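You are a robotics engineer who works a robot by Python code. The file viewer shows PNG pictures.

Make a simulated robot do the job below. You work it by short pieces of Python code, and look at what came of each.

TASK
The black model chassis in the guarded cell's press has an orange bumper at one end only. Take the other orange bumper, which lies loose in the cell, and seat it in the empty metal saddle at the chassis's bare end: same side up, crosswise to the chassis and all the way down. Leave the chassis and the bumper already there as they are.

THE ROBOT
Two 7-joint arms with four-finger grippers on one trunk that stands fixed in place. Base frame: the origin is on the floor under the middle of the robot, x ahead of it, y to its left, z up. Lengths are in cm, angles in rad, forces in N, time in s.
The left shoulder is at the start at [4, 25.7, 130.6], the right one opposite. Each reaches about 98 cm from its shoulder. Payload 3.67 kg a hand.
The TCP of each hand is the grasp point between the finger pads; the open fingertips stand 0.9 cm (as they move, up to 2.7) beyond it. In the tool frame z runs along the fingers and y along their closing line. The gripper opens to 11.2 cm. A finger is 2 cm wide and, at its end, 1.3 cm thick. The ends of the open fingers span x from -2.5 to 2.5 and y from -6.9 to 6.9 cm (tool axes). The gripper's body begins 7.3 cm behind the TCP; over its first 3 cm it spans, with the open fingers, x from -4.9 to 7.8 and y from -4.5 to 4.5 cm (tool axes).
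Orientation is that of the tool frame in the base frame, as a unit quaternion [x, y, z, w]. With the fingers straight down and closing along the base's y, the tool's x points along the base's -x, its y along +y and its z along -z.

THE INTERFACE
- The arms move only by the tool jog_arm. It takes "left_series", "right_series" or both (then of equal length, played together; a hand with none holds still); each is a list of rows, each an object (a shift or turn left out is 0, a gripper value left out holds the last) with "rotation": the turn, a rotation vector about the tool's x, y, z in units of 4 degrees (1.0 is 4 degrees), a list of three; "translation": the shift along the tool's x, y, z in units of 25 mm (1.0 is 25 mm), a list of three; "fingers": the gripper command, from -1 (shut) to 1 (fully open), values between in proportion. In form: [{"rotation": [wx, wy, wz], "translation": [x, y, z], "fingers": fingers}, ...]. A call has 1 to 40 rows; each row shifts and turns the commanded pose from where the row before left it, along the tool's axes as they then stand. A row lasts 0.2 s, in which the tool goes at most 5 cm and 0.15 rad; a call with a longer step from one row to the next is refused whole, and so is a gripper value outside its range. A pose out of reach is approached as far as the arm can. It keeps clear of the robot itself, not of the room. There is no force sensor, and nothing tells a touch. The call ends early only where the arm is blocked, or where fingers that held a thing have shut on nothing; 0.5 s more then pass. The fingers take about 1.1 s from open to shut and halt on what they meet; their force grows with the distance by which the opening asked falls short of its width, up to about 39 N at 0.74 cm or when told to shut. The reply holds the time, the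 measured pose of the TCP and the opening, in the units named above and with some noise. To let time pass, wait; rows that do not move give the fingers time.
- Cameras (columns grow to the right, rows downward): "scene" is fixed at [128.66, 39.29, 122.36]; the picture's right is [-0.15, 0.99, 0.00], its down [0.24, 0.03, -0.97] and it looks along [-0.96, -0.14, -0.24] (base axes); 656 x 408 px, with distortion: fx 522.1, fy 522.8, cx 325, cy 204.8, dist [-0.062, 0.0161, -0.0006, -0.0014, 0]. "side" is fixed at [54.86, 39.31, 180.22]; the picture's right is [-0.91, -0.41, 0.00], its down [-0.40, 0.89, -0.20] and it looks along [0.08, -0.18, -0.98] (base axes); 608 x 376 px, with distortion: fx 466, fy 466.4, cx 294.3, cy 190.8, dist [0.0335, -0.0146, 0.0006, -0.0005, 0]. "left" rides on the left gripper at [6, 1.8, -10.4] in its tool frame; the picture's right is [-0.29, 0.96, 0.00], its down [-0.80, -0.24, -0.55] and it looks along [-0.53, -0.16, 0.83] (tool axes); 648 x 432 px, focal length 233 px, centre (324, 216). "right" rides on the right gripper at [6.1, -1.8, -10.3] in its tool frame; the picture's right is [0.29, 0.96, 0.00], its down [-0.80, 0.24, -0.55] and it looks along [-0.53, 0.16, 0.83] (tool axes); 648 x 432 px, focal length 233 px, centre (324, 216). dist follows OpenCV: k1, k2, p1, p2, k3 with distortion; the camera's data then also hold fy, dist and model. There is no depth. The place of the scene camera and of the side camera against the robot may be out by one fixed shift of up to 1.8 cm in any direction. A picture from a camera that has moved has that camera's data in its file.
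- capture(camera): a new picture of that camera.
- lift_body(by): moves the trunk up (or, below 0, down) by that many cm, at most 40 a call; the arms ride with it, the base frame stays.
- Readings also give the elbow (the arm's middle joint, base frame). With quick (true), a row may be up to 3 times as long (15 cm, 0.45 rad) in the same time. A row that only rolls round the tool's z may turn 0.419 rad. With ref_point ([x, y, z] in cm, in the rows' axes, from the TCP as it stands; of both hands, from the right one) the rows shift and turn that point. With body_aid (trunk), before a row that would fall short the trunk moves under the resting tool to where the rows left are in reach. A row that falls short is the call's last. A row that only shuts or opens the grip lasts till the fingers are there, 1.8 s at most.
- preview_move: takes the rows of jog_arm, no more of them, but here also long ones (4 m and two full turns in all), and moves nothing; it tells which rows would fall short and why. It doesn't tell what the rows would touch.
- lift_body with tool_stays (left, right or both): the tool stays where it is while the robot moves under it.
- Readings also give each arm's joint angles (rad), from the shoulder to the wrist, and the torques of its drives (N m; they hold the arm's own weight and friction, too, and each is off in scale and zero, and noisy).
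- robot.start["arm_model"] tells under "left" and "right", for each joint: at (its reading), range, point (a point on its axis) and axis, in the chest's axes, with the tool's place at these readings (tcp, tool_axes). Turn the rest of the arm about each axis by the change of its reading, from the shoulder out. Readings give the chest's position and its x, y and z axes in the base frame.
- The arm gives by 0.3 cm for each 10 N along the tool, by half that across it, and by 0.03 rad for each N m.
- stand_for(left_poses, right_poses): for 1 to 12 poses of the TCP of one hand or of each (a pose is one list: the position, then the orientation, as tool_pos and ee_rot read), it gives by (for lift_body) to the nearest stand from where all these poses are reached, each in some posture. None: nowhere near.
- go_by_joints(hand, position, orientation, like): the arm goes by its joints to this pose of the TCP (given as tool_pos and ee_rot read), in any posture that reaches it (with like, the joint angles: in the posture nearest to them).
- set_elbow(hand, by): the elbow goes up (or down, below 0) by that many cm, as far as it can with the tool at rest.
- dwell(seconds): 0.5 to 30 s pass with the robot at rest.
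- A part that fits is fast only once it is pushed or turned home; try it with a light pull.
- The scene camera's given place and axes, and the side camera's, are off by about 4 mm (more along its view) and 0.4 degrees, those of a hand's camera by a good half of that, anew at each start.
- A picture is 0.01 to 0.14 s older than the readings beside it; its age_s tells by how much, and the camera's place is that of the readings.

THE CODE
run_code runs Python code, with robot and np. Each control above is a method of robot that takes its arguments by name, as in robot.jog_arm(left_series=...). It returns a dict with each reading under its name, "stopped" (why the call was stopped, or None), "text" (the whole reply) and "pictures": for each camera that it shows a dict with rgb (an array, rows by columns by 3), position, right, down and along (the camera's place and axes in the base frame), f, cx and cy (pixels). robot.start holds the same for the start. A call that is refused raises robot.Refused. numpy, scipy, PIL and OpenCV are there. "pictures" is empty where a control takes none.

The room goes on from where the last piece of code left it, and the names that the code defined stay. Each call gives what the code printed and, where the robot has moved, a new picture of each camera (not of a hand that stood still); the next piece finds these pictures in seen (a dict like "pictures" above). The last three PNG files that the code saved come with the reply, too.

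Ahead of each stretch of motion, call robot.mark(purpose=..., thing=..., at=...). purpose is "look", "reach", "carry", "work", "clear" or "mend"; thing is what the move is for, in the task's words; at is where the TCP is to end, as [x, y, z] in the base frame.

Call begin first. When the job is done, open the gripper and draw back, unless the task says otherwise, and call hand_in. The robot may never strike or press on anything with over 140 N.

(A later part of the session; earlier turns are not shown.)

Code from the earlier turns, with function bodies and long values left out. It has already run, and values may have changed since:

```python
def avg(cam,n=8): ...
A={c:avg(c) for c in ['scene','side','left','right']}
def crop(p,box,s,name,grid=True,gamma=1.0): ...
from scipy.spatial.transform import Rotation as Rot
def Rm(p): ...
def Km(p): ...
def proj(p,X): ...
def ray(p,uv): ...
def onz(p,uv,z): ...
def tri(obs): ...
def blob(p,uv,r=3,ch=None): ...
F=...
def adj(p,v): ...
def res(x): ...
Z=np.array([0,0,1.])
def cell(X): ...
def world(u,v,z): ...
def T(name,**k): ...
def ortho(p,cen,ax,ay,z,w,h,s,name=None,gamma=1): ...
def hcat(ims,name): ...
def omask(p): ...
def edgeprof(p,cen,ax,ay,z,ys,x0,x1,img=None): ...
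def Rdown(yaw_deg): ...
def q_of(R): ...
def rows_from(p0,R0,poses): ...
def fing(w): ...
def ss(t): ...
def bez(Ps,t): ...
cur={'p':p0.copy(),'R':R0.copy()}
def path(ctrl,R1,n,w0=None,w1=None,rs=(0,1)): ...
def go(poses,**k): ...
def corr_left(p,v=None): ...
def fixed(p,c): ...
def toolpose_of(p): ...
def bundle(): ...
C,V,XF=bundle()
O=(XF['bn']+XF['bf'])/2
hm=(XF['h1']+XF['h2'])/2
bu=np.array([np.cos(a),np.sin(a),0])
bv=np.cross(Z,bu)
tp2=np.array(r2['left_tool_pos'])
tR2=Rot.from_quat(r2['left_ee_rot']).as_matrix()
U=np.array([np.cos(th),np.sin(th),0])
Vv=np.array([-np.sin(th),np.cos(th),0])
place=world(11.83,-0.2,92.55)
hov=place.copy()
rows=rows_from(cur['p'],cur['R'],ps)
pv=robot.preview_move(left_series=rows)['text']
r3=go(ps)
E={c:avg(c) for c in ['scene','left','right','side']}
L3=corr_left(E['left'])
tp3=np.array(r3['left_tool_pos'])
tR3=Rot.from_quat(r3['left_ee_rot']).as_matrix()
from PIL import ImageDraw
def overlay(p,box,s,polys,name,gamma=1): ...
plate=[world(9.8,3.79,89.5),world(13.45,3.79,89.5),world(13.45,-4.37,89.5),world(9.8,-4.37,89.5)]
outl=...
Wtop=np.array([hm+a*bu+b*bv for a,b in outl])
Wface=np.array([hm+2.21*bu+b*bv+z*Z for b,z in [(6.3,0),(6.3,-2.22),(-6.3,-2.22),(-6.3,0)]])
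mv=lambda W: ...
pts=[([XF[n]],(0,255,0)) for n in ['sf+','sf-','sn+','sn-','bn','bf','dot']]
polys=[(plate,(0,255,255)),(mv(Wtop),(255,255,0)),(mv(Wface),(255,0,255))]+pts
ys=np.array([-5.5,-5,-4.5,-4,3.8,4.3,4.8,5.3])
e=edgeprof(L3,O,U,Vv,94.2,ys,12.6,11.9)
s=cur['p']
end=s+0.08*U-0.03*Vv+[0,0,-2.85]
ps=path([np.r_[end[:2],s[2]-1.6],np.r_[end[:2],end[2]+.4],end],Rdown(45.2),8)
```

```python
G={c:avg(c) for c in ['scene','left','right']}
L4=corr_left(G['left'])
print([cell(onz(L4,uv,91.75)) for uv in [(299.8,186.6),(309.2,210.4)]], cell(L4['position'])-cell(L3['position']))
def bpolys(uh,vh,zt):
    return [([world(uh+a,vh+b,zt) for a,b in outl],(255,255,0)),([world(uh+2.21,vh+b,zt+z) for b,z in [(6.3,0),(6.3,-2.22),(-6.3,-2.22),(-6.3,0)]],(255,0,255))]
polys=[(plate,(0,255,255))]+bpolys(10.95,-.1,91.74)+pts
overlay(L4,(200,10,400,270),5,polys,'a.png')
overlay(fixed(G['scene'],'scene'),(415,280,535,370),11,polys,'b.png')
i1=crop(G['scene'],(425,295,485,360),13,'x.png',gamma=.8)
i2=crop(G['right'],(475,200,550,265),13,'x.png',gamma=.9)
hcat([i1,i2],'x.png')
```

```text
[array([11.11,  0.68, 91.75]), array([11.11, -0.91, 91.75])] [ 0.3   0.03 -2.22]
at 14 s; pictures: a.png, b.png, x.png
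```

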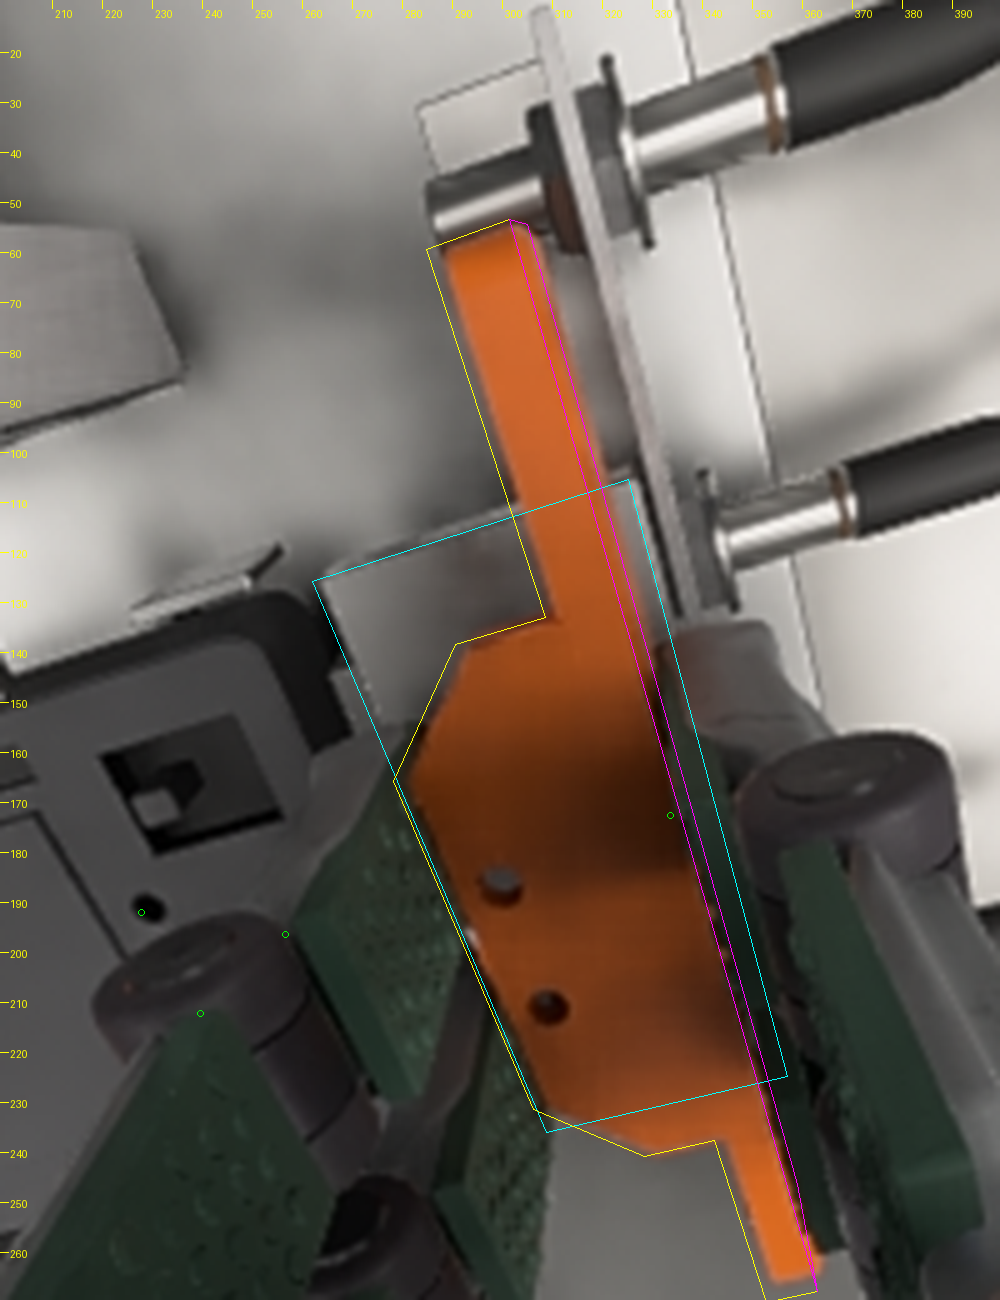

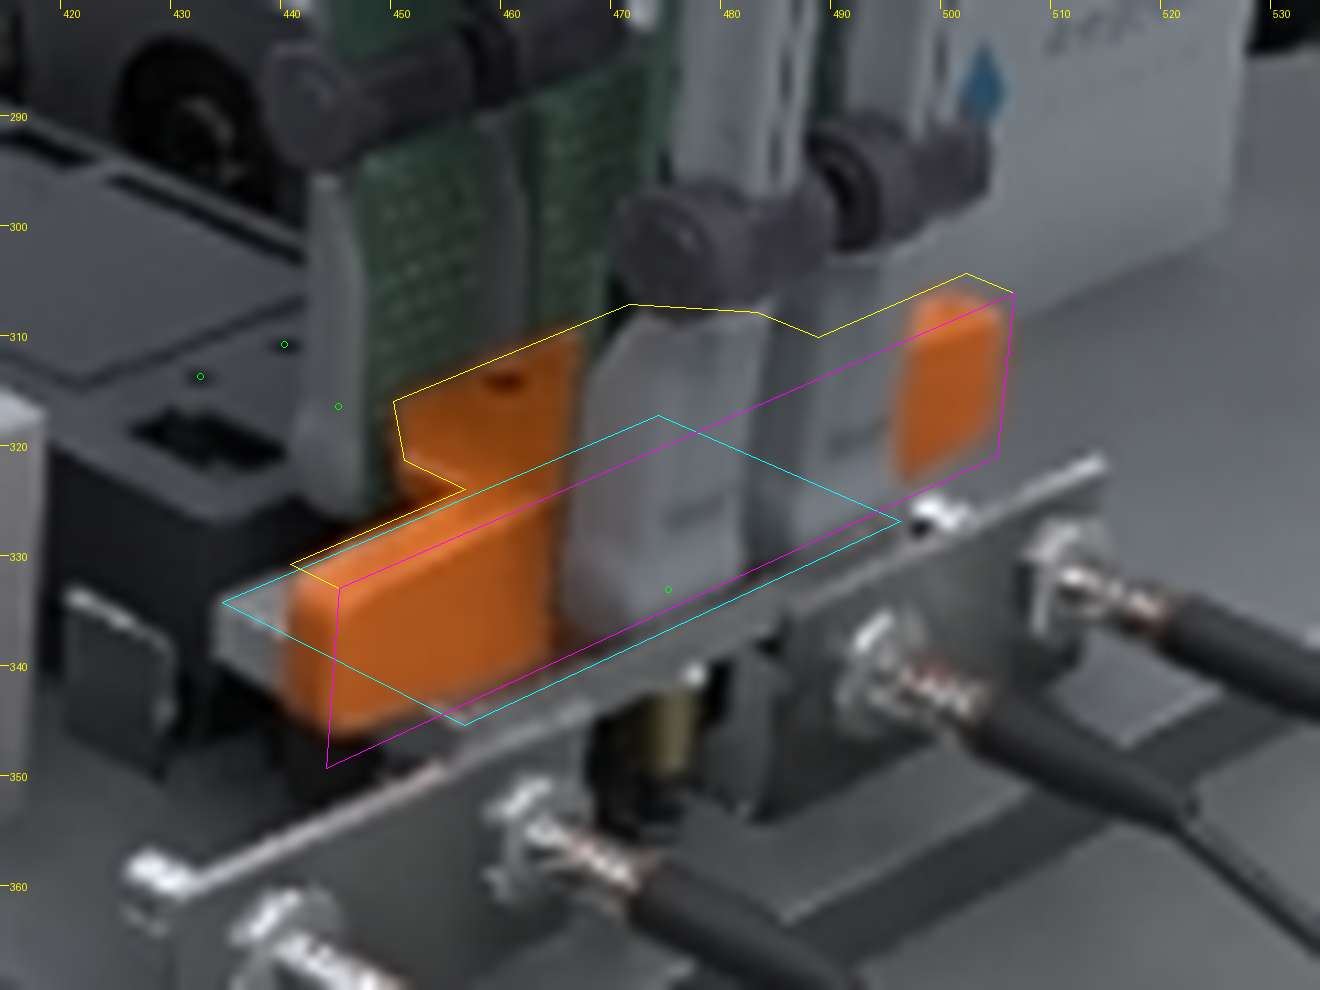

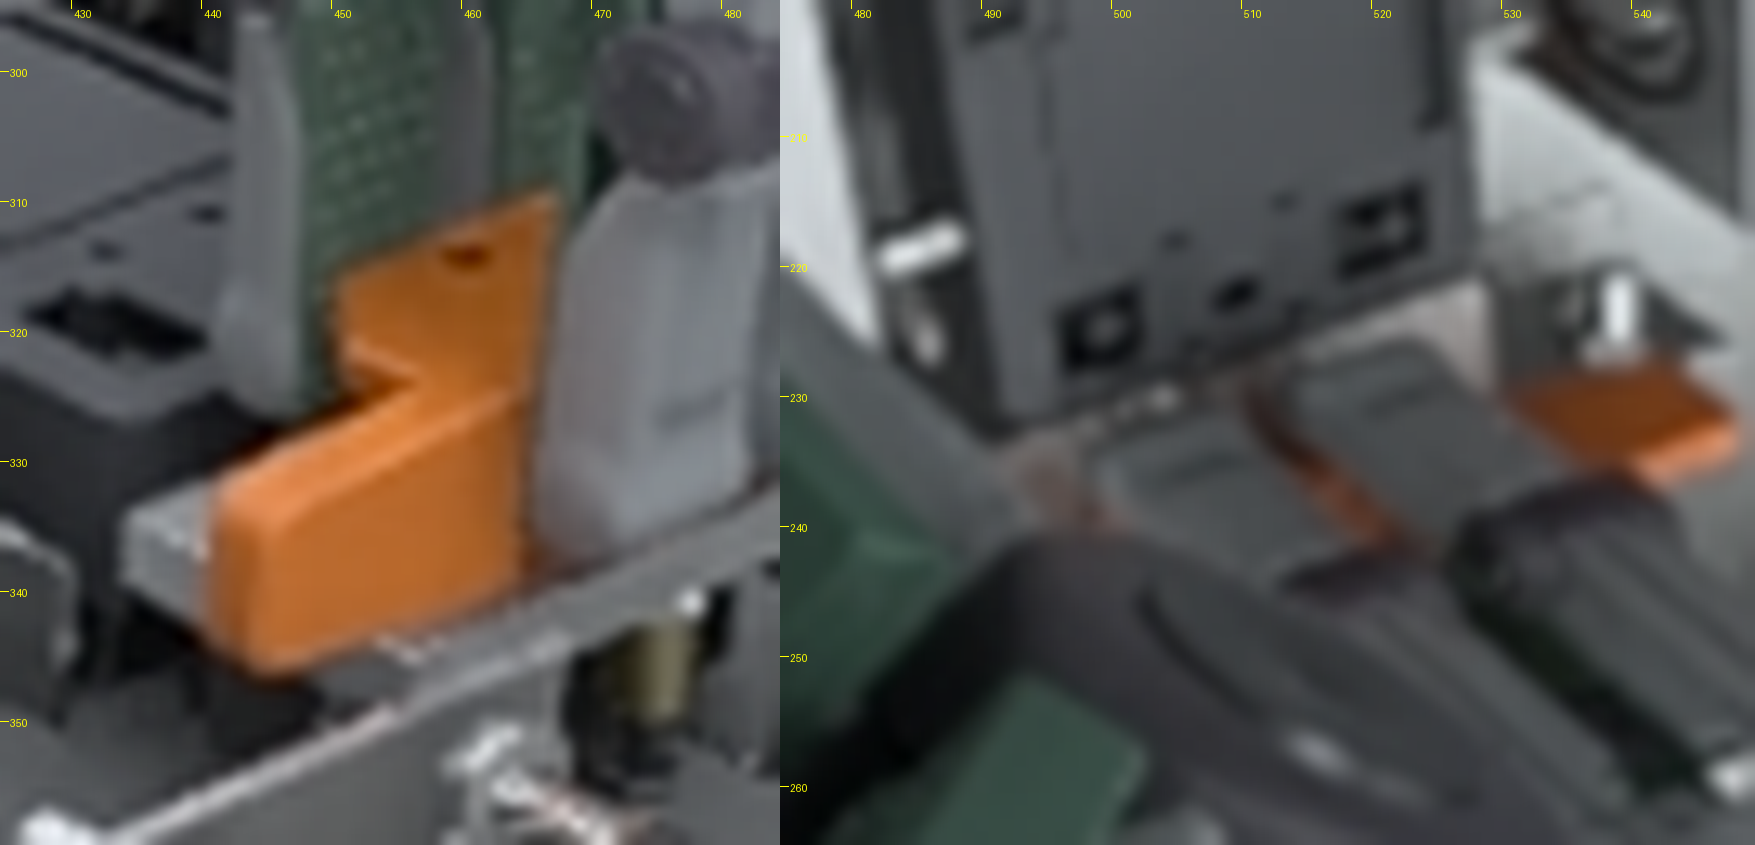

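```python
Rp=Rdown(45.2); s=cur['p'].copy(); s1=s+[0,0,.55]
away=np.array([51.,52.,111.])
robot.mark(purpose='clear',thing='orange bumper seated in the saddle',at=away.tolist())
ps=[(s1,Rp,None),(s1,Rp,None),(s1,Rp,fing(3.7))]
n=15
for i in range(1,n+1):
    p_=bez([s1,s1+[0,0,7],s1+[0,0,10],s1+[0,0,14],away],ss(i/n))
    ps.append((p_,Rp,1.0 if p_[2]>s1[2]+5 else None))
rows=rows_from(cur['p'],cur['R'],ps)
print(max(np.linalg.norm(r['translation']) for r in rows)*2.5)
pv=robot.preview_move(left_series=rows)['text']; print(pv)
assert 'every row' in pv
r5=go(ps)
```

```text
2.558680797502788
every row is in reach
clock: 18.6
left_tool_pos: [51.18, 52.15, 110.91]
left_ee_rot: [0.38, 0.925, -0.001, 0.001]
left_opening: 11.18
left_joint angles: [0.951, 1.412, -0.824, 1.74, 1.499, -1.712, -0.49]
left_joint torques: [15.63, 12.81, 13.05, -1.57, -0.46, -0.07, -0.16]
left_elbow: [11.95, 59.81, 127.76]
right_tool_pos: [50.65, 2.29, 119.52]
right_ee_rot: [0.001, 1.0, -0.001, -0.001]
right_opening: 11.2
right_joint angles: [1.59, 0.351, -1.326, 1.681, -1.527, 1.817, -1.805]
right_joint torques: [25.83, -1.77, 15.26, -2.02, 0.52, 0.25, 0.18]
right_elbow: [38.15, -34.79, 132.24]
left joints allow a turn about the tool's z of: [2.443, -3.491]
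trunk travel left (down, up): [-42.6, 8.8]
chest position: [0.57, 0.24, 130.59]
chest axes: [[1.0, -0.0001, -0.0043], [0.0001, 1.0, -0.0021], [0.0043, 0.0021, 1.0]]
err [ 0.18  0.15 -0.09] [-0.15 -0.06  0.13]
at 19 s; pictures: scene, left, side
```

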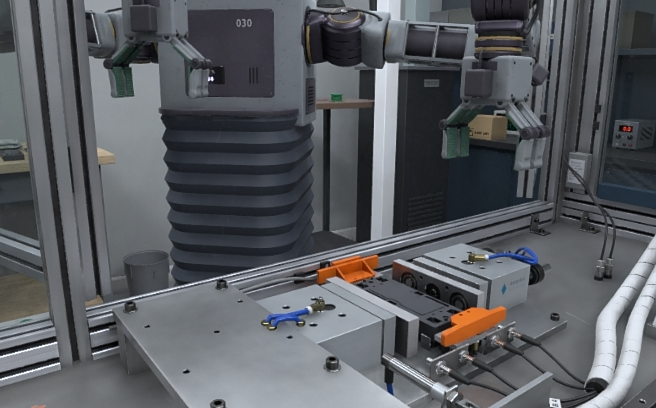

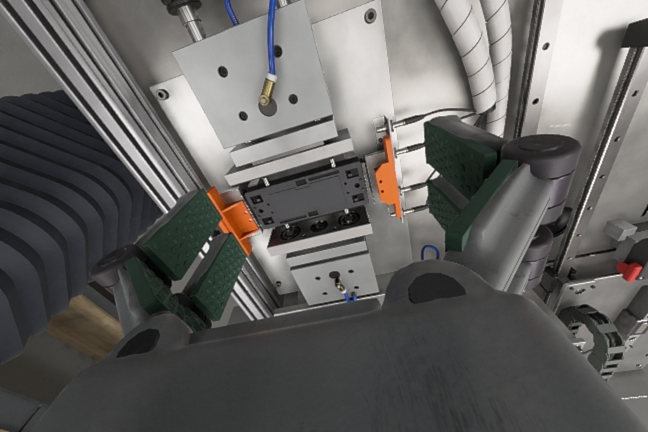

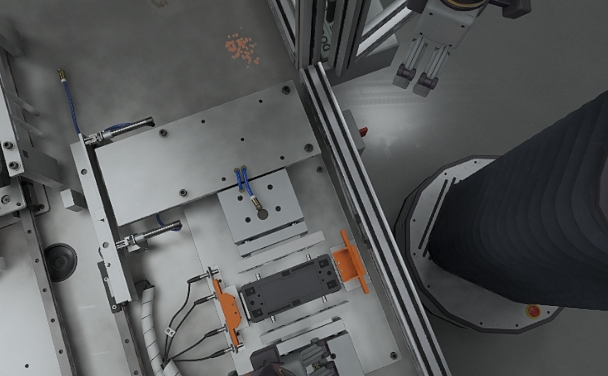

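```python
H={c:avg(c) for c in ['scene','left','right','side']}
HS,HD=fixed(H['scene'],'scene'),fixed(H['side'],'side')
for v in (.7,-.9):
    X=world(11.05,v,91.75); obs=[(p,blob(p,proj(p,X)[0],3,ch=0)) for p in (HS,HD)]
    X,e=tri(obs); print(cell(X),e)
ys=np.array([-5.8,-5.3,-4.9,4.9,5.3,5.7])
e=edgeprof(HD,O,U,Vv,91.6,ys,12.9,12.); print(e,np.degrees(np.polyfit(ys,e,1)[0]))
for n in ['sf+','sf-','sn+','sn-','bn','bf']:
    print(n,blob(H['side'],F[n]['side'],3)-blob(A['side'],F[n]['side'],3))
for p in (A['side'],H['side']):
    m=omask(p)[220:305,320:385]>.2; print(np.argwhere(m).mean(0),m.sum())
crop(H['scene'],(305,240,535,385),6,'a.png')
ortho(HD,O,U,Vv,91.2,34,20,40,'b.png')
crop(H['left'],(330,105,430,235),8,'c.png')
```

```text
[10.75  0.6  92.32] [array([-0.1,  0. ]), array([-0.,  0.])]
[10.66 -0.94 92.13] [array([0.3, 0. ]), array([ 0.1, -0.2])]
[12.25 12.25 12.22 12.24 12.23 12.23] -0.03818553591270409
sf+ [0.03 0.01]
sf- [ 0.   -0.01]
sn+ [-0.   -0.01]
sn- [ 0. -0.]
bn [-0. -0.]
bf [-0.05  0.05]
[42.71 29.77] 899
[42.7  29.78] 898
at 19 s; pictures: a.png, b.png, c.png
```

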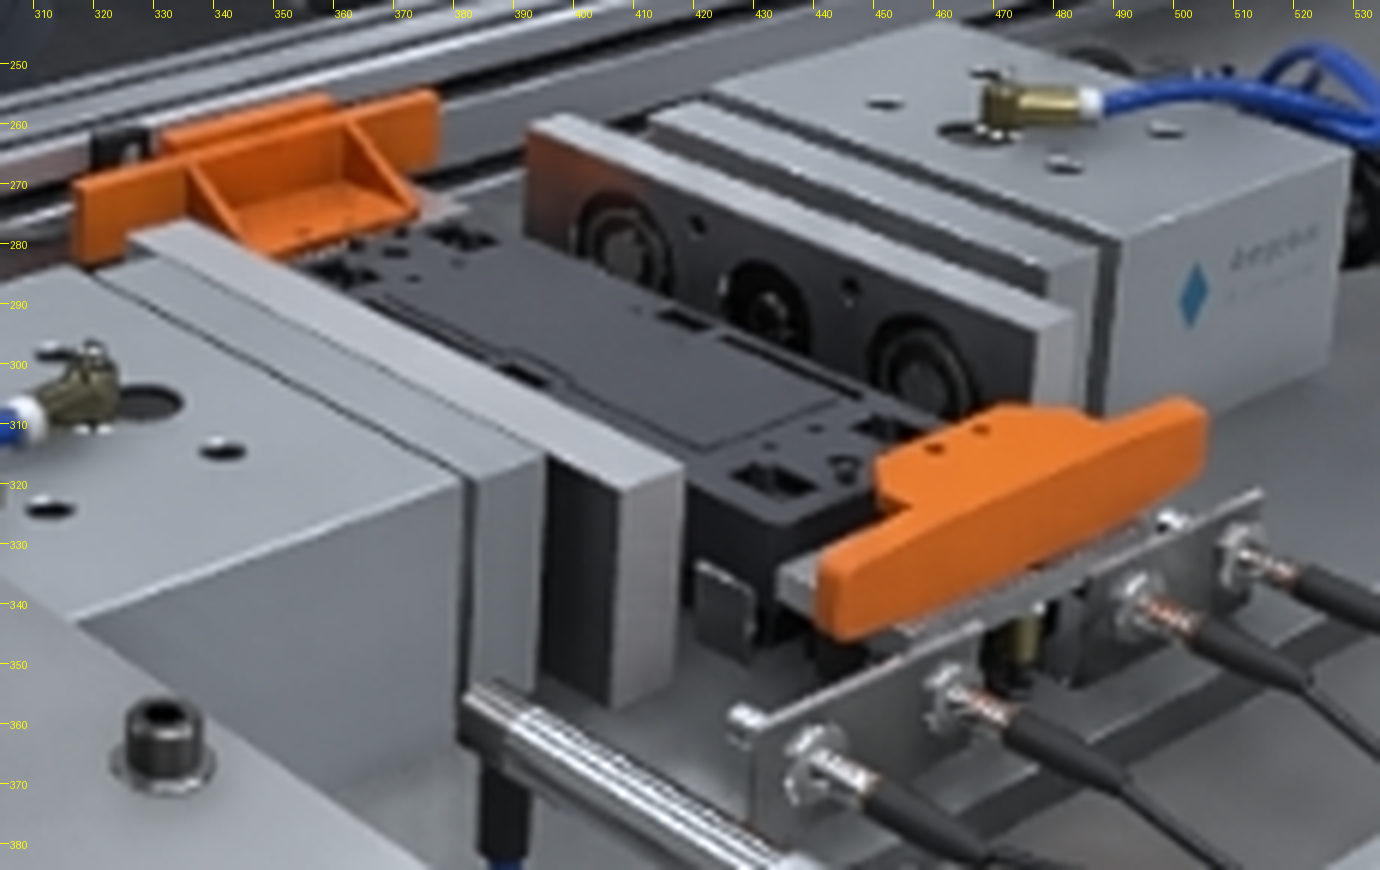

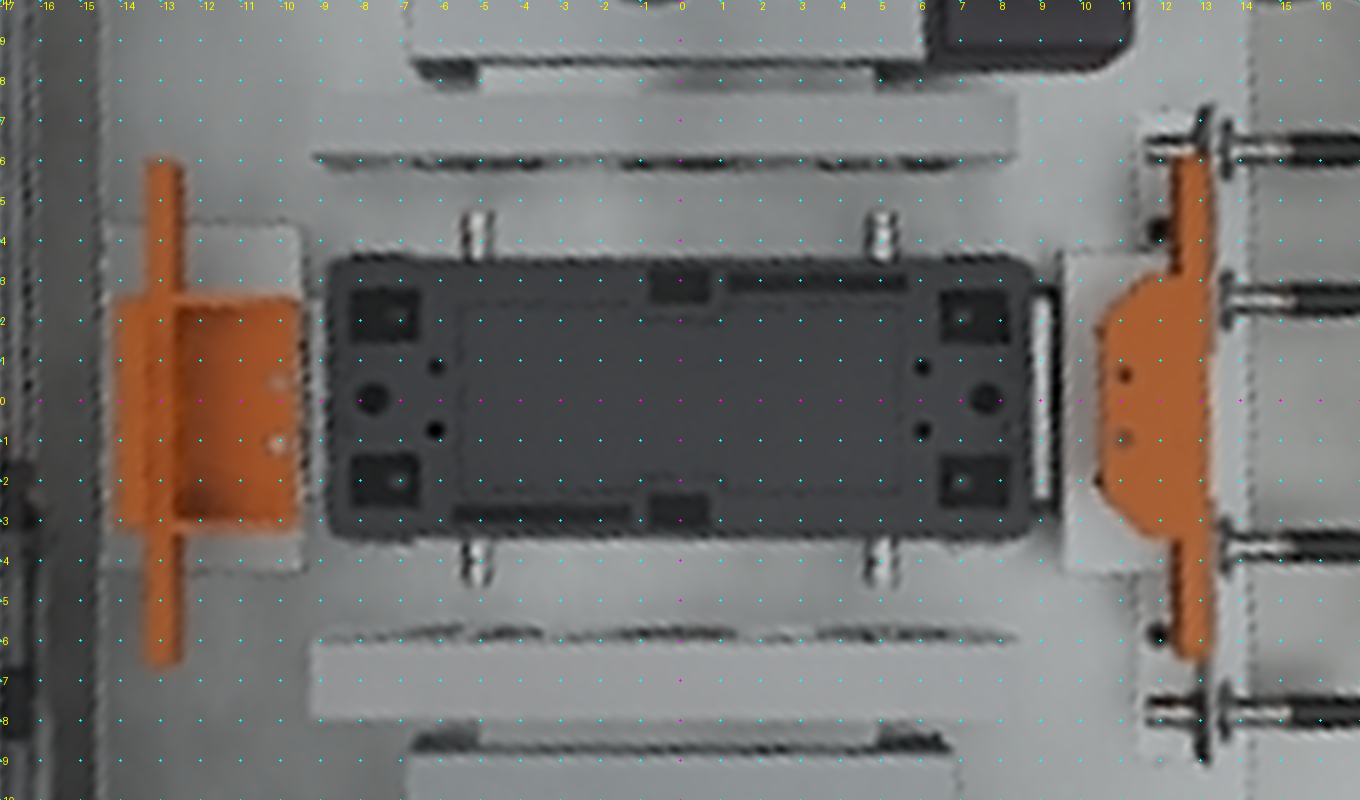

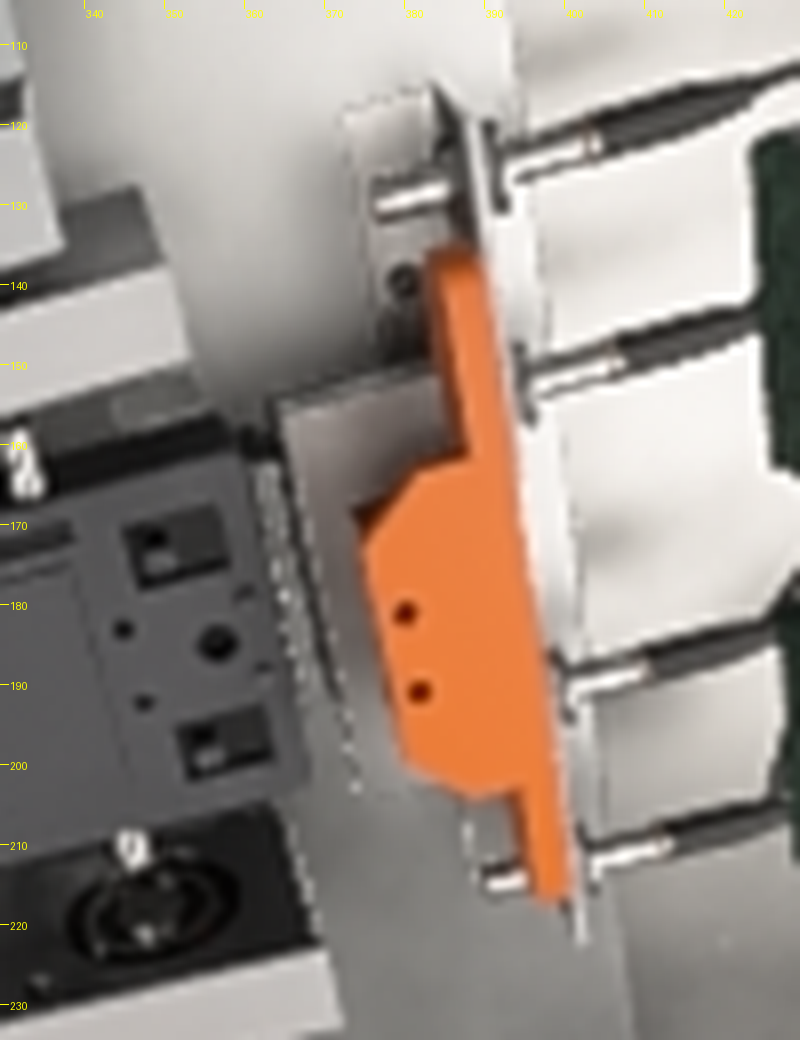

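```python
L5=corr_left(H['left'])
for v,us,ul in ((.7,(468,311),(380.1,181)),(-.9,(460.3,314.2),(381.9,190.8))):
    X=world(11.05,v,91.75)
    print('earlier pick',blob(HS,proj(HS,X)[0],3,ch=0),'hole',blob(HS,us,1.8,ch=0))
    obs=[(HS,blob(HS,us,1.8,ch=0)),(HD,blob(HD,proj(HD,X)[0],2,ch=0))]
    X,e=tri(obs); print(cell(X),e)
    X,e=tri(obs+[(L5,blob(L5,ul,2.5,ch=0))]); print(cell(X),e)
print('expected top',89.5+2.22)
```

```text
earlier pick [466.69 306.91] hole [468.   311.12]
[11.01  0.63 91.8 ] [array([ 0.1, -0. ]), array([ 0., -0.])]
[10.95  0.69 91.74] [array([-0. ,  0.2]), array([0.5, 0.1]), array([0.6, 0.3])]
earlier pick [458.18 311.04] hole [460.26 314.28]
[10.99 -0.96 91.8 ] [array([0., 0.]), array([ 0., -0.])]
[10.94 -0.9  91.74] [array([-0.1,  0.2]), array([0.4, 0.1]), array([0.5, 0.2])]
expected top 91.72
at 19 s; pictures: none, as the robot has not moved
```

Request:
hand_in()

```text
Handed in.
```

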